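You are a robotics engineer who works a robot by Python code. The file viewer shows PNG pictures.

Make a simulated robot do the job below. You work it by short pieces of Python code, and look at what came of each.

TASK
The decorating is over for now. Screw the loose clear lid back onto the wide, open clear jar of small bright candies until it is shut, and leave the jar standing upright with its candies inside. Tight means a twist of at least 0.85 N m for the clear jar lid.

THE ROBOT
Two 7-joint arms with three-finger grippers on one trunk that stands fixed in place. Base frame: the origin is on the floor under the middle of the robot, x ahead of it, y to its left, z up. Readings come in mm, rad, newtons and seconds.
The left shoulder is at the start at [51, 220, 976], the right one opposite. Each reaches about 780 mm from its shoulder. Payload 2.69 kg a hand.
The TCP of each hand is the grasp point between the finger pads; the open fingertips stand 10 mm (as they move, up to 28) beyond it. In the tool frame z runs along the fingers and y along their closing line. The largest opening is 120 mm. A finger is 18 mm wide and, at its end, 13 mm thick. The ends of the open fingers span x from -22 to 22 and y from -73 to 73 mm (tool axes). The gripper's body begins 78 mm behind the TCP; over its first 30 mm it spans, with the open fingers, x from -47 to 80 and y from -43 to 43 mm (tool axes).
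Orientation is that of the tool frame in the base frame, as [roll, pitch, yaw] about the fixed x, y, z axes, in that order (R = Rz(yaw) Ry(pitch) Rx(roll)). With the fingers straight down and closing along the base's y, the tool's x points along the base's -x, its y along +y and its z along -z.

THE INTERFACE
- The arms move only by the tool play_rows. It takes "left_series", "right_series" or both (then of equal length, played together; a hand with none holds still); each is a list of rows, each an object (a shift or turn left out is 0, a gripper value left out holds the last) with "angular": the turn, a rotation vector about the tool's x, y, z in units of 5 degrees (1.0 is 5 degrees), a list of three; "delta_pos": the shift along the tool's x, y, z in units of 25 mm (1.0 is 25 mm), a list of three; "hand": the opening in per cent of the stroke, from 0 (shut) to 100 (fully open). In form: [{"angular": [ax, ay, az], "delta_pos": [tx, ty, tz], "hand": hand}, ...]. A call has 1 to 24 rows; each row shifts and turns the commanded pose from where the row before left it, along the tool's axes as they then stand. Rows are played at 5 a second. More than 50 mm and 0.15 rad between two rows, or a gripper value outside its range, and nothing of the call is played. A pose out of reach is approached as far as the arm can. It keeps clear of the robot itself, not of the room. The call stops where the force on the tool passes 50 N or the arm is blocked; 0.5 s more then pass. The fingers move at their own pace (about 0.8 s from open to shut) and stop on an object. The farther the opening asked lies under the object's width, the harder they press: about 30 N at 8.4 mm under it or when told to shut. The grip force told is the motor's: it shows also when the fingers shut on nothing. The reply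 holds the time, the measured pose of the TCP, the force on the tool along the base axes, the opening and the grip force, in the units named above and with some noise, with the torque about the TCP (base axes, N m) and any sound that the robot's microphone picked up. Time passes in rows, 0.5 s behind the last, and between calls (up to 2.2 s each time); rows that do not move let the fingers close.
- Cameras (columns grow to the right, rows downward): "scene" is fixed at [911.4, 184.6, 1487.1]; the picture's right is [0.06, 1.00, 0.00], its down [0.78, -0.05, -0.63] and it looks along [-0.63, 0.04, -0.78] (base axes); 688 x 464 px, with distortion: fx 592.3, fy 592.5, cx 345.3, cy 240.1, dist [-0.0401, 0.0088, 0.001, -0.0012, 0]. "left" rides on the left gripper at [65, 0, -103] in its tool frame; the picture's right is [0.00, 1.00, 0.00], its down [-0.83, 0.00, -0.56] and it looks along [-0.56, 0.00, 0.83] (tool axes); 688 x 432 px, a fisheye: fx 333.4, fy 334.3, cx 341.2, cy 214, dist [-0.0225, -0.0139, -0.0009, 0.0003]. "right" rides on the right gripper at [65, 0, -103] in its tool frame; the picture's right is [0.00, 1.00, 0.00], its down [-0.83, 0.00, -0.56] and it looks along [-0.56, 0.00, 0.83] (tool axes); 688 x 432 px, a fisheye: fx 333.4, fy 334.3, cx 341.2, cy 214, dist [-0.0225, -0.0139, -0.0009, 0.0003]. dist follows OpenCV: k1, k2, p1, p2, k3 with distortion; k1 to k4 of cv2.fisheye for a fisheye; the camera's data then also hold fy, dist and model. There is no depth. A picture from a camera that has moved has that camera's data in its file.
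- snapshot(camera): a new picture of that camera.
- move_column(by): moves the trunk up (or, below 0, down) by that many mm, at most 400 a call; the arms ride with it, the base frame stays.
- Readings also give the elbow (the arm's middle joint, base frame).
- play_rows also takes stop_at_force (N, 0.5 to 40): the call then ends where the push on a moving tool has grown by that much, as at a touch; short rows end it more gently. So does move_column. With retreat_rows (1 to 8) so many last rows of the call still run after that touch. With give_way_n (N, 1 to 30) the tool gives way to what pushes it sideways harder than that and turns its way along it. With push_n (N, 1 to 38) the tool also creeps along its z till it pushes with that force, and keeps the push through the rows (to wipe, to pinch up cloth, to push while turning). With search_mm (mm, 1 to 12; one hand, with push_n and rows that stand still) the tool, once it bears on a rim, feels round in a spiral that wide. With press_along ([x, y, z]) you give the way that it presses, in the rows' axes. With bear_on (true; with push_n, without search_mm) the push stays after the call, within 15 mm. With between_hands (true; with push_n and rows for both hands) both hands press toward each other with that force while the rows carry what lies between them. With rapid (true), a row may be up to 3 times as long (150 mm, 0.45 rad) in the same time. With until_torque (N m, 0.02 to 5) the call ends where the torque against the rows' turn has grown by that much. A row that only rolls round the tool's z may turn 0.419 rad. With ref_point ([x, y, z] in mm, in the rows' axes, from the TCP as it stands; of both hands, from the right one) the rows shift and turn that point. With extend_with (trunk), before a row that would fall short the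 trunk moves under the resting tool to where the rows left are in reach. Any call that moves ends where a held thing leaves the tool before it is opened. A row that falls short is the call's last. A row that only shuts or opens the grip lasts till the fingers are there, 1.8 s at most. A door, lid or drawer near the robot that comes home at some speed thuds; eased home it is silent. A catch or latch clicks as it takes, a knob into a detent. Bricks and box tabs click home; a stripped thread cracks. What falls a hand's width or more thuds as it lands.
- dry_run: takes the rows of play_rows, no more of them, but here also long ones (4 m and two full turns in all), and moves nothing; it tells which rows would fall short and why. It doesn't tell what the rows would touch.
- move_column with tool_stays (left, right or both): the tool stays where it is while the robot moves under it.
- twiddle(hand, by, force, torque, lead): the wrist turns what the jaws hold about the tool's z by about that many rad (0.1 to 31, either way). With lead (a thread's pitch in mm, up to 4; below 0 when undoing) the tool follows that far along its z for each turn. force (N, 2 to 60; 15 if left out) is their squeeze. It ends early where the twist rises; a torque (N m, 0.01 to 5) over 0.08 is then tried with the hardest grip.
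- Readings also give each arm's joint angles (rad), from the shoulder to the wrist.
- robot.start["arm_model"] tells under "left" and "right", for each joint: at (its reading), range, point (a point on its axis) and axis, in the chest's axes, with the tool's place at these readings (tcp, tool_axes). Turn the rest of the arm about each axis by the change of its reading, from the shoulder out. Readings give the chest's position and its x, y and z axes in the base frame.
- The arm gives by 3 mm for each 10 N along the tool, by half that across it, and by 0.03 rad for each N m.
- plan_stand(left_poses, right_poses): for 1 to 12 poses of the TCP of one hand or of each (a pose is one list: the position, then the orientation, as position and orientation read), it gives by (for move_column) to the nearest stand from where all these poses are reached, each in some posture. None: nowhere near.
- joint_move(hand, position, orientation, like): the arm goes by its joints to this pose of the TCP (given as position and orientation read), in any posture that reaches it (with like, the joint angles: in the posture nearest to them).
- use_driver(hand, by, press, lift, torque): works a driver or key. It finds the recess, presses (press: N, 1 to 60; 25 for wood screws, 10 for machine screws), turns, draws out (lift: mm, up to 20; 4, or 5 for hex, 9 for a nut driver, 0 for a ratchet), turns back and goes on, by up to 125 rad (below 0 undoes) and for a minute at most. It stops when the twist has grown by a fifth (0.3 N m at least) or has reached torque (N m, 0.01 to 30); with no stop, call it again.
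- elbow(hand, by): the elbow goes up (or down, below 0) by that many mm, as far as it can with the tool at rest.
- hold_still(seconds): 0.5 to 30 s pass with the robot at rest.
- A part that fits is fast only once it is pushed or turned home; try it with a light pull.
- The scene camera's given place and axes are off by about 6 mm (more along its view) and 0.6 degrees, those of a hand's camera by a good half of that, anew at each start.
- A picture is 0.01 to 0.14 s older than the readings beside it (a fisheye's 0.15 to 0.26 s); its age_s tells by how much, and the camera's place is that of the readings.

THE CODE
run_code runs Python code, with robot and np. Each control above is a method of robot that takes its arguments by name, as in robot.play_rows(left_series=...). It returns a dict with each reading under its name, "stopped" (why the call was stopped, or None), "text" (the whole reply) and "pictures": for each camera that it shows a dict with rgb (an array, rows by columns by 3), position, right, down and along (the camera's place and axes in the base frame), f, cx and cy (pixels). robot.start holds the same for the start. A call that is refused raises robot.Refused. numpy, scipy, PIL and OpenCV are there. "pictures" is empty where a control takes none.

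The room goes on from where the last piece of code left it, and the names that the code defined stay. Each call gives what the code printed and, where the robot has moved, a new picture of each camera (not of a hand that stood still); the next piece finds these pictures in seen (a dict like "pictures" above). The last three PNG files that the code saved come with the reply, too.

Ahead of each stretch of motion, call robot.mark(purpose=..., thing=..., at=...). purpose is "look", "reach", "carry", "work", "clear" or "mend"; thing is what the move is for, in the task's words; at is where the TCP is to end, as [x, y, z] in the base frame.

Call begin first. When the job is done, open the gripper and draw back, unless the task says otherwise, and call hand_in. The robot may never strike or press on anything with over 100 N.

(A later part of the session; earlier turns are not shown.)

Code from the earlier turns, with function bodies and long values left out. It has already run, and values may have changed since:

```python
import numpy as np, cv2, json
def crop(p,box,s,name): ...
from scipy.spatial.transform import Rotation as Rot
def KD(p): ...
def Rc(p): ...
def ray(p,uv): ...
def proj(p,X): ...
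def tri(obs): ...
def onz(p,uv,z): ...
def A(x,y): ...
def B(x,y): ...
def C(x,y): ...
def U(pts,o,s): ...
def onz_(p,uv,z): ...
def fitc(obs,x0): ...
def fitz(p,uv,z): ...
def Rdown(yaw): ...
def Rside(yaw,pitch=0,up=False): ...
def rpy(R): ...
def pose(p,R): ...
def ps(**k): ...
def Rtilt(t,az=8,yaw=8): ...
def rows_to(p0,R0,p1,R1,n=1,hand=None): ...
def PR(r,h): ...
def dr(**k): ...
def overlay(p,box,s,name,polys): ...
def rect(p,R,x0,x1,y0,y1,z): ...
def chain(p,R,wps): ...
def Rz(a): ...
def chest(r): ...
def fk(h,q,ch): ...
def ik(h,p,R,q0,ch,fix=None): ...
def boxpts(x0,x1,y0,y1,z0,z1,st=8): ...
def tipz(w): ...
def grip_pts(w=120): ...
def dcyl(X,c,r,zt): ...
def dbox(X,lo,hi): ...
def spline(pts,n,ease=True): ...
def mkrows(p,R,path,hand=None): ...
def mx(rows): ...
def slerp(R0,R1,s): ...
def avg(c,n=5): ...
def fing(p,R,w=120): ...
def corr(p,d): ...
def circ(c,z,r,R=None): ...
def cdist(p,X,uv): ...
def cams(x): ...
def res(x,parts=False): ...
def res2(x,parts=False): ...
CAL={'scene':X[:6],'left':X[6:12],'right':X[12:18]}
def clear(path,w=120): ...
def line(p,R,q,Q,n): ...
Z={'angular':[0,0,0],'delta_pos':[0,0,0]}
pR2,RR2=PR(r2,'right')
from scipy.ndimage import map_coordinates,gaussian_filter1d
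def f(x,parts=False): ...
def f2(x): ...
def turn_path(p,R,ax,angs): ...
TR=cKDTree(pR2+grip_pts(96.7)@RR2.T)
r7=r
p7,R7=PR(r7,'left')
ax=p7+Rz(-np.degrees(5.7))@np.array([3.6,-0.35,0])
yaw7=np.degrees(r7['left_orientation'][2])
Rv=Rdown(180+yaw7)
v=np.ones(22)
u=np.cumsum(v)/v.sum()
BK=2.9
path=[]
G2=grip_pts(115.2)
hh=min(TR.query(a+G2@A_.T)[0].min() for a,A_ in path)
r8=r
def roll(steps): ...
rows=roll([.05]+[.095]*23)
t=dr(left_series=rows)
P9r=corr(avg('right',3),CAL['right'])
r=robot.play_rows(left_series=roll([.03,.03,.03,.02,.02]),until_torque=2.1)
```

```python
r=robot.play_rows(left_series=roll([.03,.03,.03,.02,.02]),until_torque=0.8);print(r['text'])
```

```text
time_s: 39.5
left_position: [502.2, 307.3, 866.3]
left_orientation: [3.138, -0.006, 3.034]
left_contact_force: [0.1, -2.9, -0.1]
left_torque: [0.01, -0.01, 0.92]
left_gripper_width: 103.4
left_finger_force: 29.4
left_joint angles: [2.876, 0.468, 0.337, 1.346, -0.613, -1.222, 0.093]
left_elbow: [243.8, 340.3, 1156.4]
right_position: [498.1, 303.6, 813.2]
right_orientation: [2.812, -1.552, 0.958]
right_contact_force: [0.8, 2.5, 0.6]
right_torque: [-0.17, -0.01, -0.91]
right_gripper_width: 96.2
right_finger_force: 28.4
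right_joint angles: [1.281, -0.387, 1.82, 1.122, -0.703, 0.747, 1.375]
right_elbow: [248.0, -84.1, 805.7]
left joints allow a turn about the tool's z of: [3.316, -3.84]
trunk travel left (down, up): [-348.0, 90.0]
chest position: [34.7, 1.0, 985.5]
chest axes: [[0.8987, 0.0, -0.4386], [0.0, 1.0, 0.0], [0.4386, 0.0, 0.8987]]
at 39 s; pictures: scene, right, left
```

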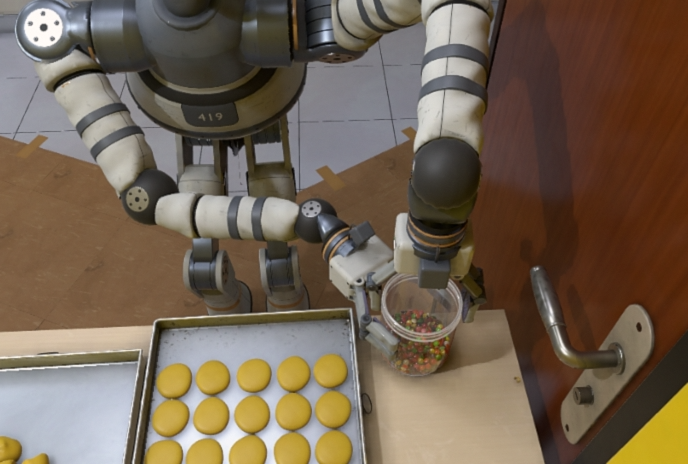

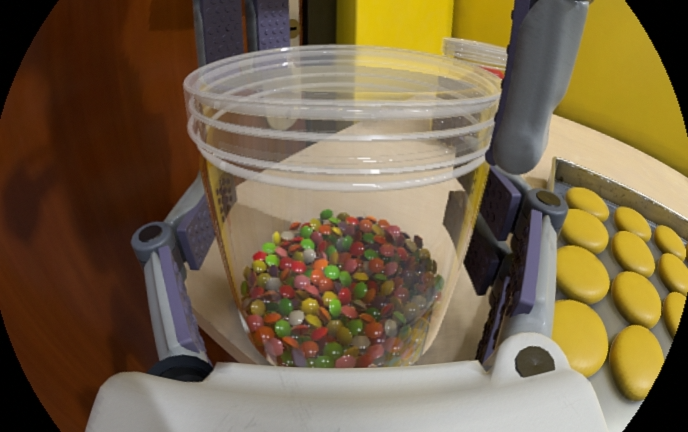

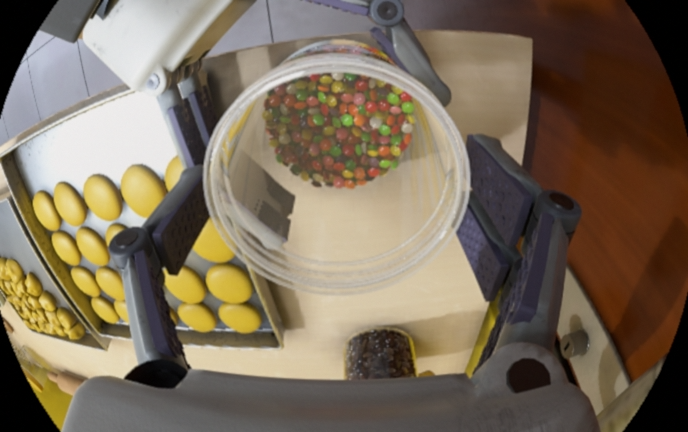

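```python
Pa={k:seen[k] for k in seen}
r=robot.hold_still(seconds=0.5);print(r['text'])
```

```text
time_s: 40.0
left_position: [502.2, 307.4, 866.3]
left_orientation: [3.14, -0.003, 3.03]
left_contact_force: [0.1, -1.9, -0.4]
left_mean force: [-0.29, -2.6, -0.02]
left_torque: [0.02, 0.0, 0.83]
left_gripper_width: 103.4
left_finger_force: 29.9
left_joint angles: [2.876, 0.468, 0.339, 1.346, -0.613, -1.222, 0.089]
left_elbow: [243.8, 340.3, 1156.4]
right_position: [498.0, 303.5, 813.2]
right_orientation: [2.833, -1.554, 0.94]
right_contact_force: [-0.6, 2.0, 0.5]
right_mean force: [-0.26, 2.61, 0.01]
right_torque: [-0.15, -0.03, -0.82]
right_gripper_width: 96.2
right_finger_force: 29.1
right_joint angles: [1.281, -0.386, 1.82, 1.124, -0.703, 0.745, 1.375]
right_elbow: [248.0, -84.1, 805.7]
trunk travel left (down, up): [-348.0, 90.0]
chest position: [34.6, 1.0, 985.5]
chest axes: [[0.8987, 0.0, -0.4385], [0.0, 1.0, 0.0], [0.4385, 0.0, 0.8987]]
at 40 s; pictures: scene
```

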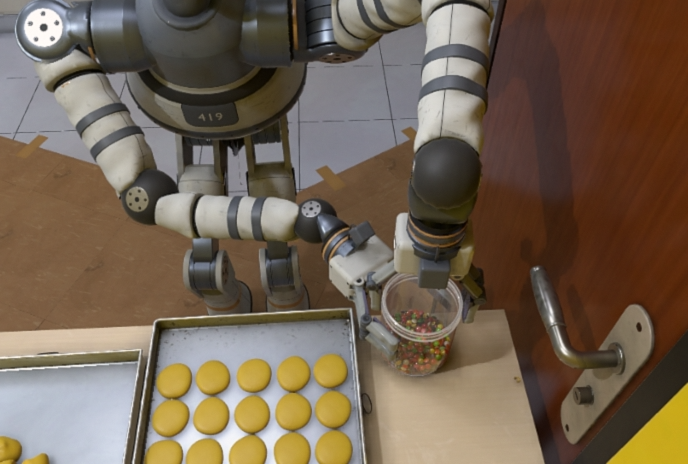

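```python
Pa={'left':avg('left',3),'right':avg('right',3)}
robot.mark(purpose='work',thing='clear lid',at=[502.3,307.4,865.5])
rows=[dict(Z)]+[{'angular':[0,0,float(np.degrees(a)/5)],'delta_pos':[0,0,0]} for a in (.02,.05,.06)]
r=robot.play_rows(left_series=rows,push_n=12,until_torque=0.8);print(r['text'])
Pb={'left':avg('left',3),'right':avg('right',3)}
def candy_turn(a,b,cal,zc=772):
    out=[]
    for p in (a,b):
        p=corr(p,cal);th=np.radians(np.arange(0,360,0.25));rr=np.arange(15,42,1.)
        Xs=np.stack([502.8+np.outer(rr,np.cos(th)),308.5+np.outer(rr,np.sin(th)),zc+0*np.outer(rr,th)],-1).reshape(-1,3)
        uv=proj(p,Xs);im=p['rgb'].astype(float);v=map_coordinates(im[...,1]-im[...,0],[uv[:,1],uv[:,0]],order=1).reshape(len(rr),-1);out.append(v-v.mean())
    cc=[(out[0]*np.roll(out[1],k,1)).sum() for k in range(-60,61)];return (np.argmax(cc)-60)*.25
print('jar turned cw, deg',candy_turn(Pa['left'],Pb['left'],CAL['left']),candy_turn(Pa['right'],Pb['right'],CAL['right']))
```

```text
time_s: 41.3
left_position: [502.5, 307.4, 866.1]
left_orientation: [3.138, 0.0, 2.913]
left_contact_force: [-0.6, -1.5, 11.3]
left_torque: [0.0, 0.07, 1.16]
left_gripper_width: 103.4
left_finger_force: 29.6
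left_joint angles: [2.869, 0.48, 0.358, 1.344, -0.635, -1.225, -0.016]
left_elbow: [244.4, 347.5, 1155.4]
right_position: [497.6, 302.9, 813.2]
right_orientation: [2.884, -1.553, 0.884]
right_contact_force: [-1.6, 1.9, 0.2]
right_torque: [-0.05, -0.04, -1.09]
right_gripper_width: 96.2
right_finger_force: 28.9
right_joint angles: [1.279, -0.387, 1.82, 1.122, -0.709, 0.75, 1.379]
right_elbow: [247.9, -82.7, 803.6]
left joints allow a turn about the tool's z of: [3.142, -4.014]
trunk travel left (down, up): [-348.0, 90.0]
chest position: [31.9, 0.3, 985.1]
chest axes: [[0.899, 0.0001, -0.438], [0.0, 1.0, 0.0003], [0.438, -0.0003, 0.899]]
jar turned cw, deg 1.0 1.0
at 41 s; pictures: scene, right, left
```

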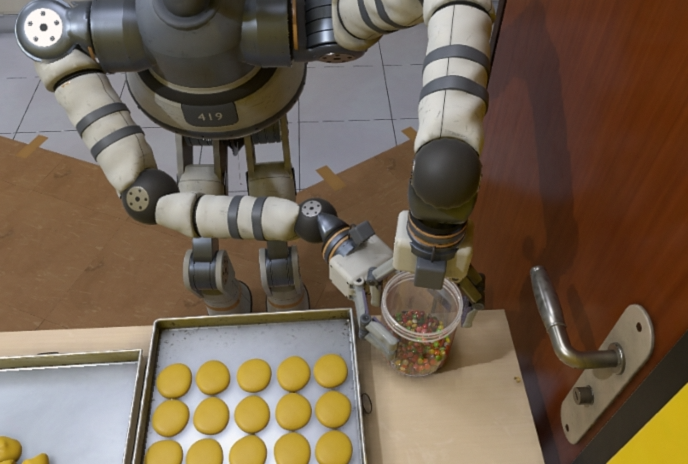

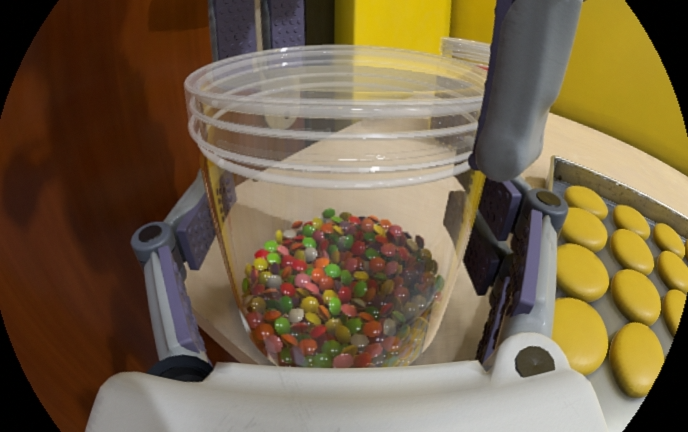

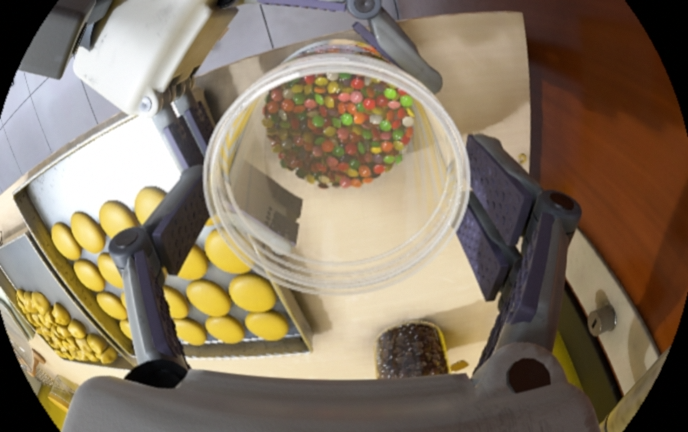

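```python
pa,Ra=PR(r,'left');pb,Rb=PR(r,'right')
lp=line(pa,Ra,pa+[-25,-5,100],Ra,9)
rp=line(pb,Rb,pb-85*RR2[:,2]+[0,-3,25],Rb,8)
Lr=[dict(Z,hand=97)]+mkrows(pa,Ra,[(p+np.array([25,5,0])*((p[2]-pa[2])/100-((p[2]-pa[2])/100)**2),R) for p,R in lp])+[dict(Z)]*4
Rw=[dict(Z)]+[dict(Z,hand=100)]+[dict(Z)]*4+mkrows(pb,Rb,rp)
t=dr(left_series=Lr,right_series=Rw);print(t,clear(lp,116),clear(rp))
if t.startswith('every'):
    robot.mark(purpose='clear',thing='clear lid and candy jar',at=lp[-1][0].round(1).tolist())
    r=robot.play_rows(left_series=Lr,right_series=Rw);print(r['text'])
    Pf=corr(avg('right',3),CAL['right']);crop(Pf,(230,40,450,290),4,'a.png');crop(avg('scene',3),(340,240,540,464),4,'b.png')
```

```text
every row is in reach {'jar': 7.9, 'dark': 206.3, 'door': 92.6, 'handle': 33.0, 'tray': 82.7, 'table': 110.0} {'jar': 7.8, 'dark': 208.3, 'door': 116.0, 'handle': 139.8, 'tray': 13.6, 'table': 23.9}
time_s: 45.3
left_position: [477.2, 303.5, 960.0]
left_orientation: [3.141, -0.005, 2.876]
left_contact_force: [0.0, 0.7, 0.5]
left_torque: [-0.02, -0.02, 0.0]
left_gripper_width: 116.3
left_finger_force: 0.0
left_joint angles: [2.96, 0.602, 0.646, 1.295, -0.806, -1.566, 0.063]
left_elbow: [216.9, 370.3, 1163.6]
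right_position: [434.5, 246.2, 838.3]
right_orientation: [2.913, -1.554, 0.887]
right_contact_force: [0.1, -0.5, 0.0]
right_torque: [0.01, -0.01, -0.02]
right_gripper_width: 119.7
right_finger_force: 0.0
right_joint angles: [1.213, -0.147, 1.766, 1.691, -0.564, 0.998, 1.161]
right_elbow: [248.1, -149.2, 774.1]
left joints allow a turn about the tool's z of: [3.142, -2.793]
right joints allow a turn about the tool's z of: [0.698, -2.967]
trunk travel left (down, up): [-348.0, 90.0]
chest position: [32.3, 0.6, 984.5]
chest axes: [[0.8986, 0.0, -0.4388], [0.0, 1.0, 0.0], [0.4388, 0.0, 0.8986]]
at 45 s; pictures: scene, right, left, a.png, b.png
```

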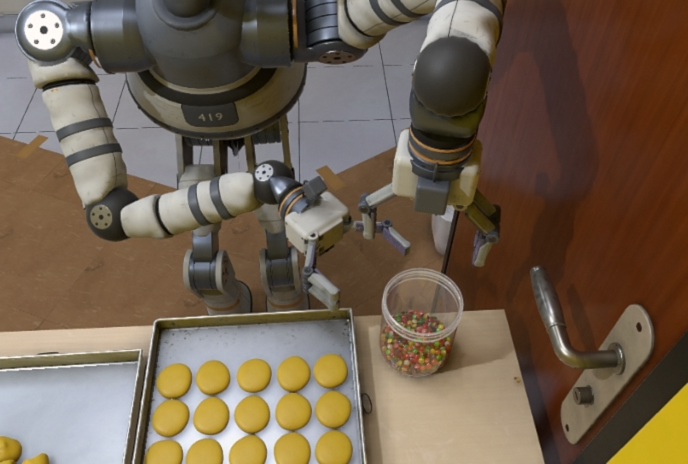

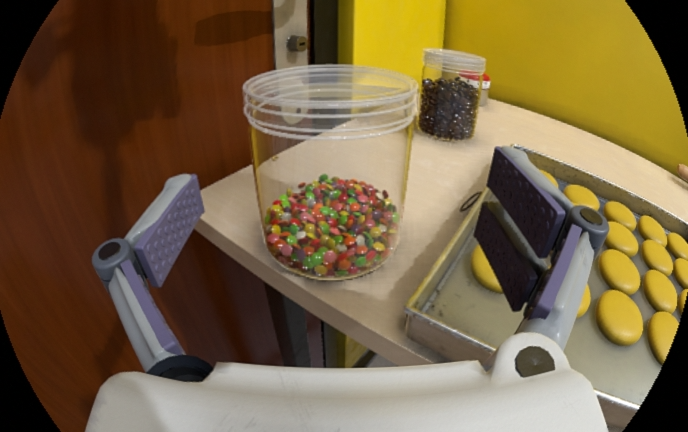

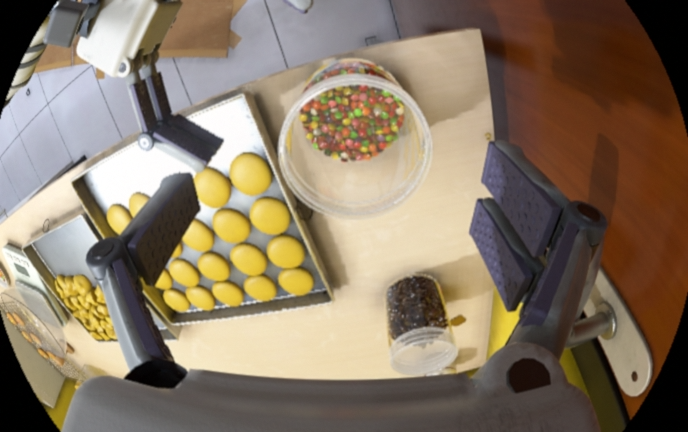

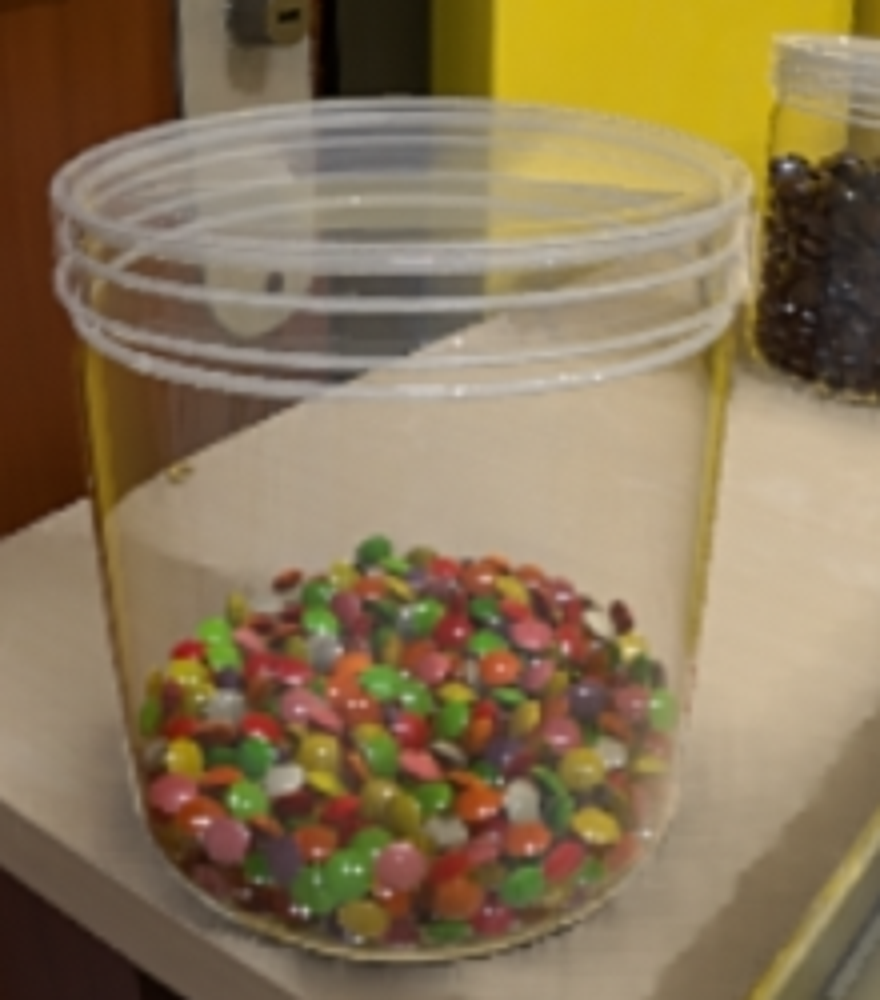

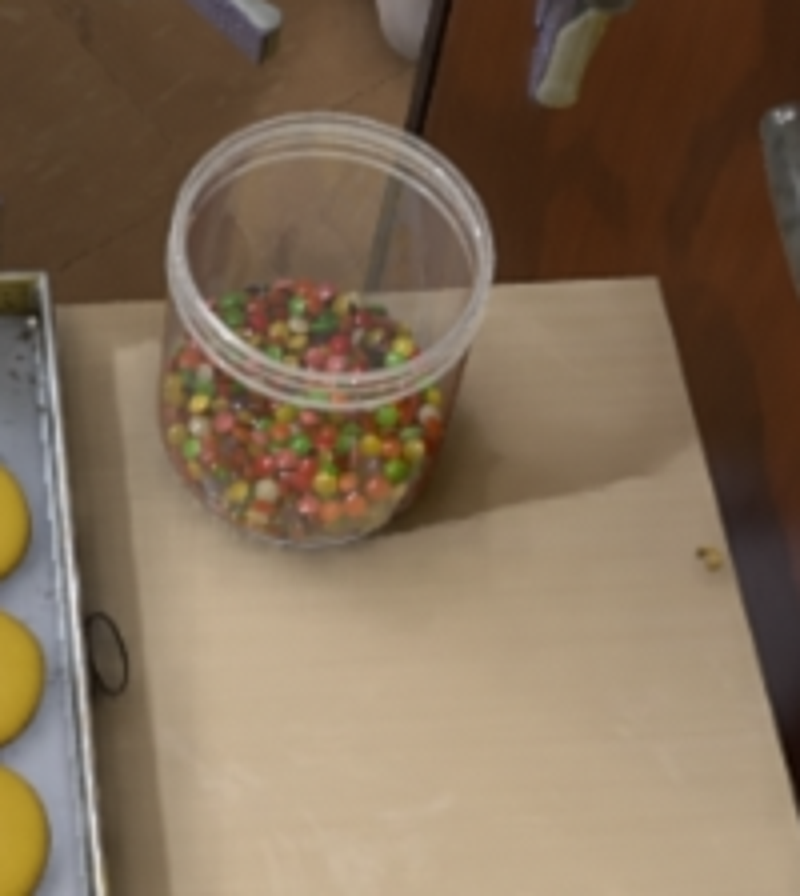

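Request:
hand_in()

```text
Handed in.
```

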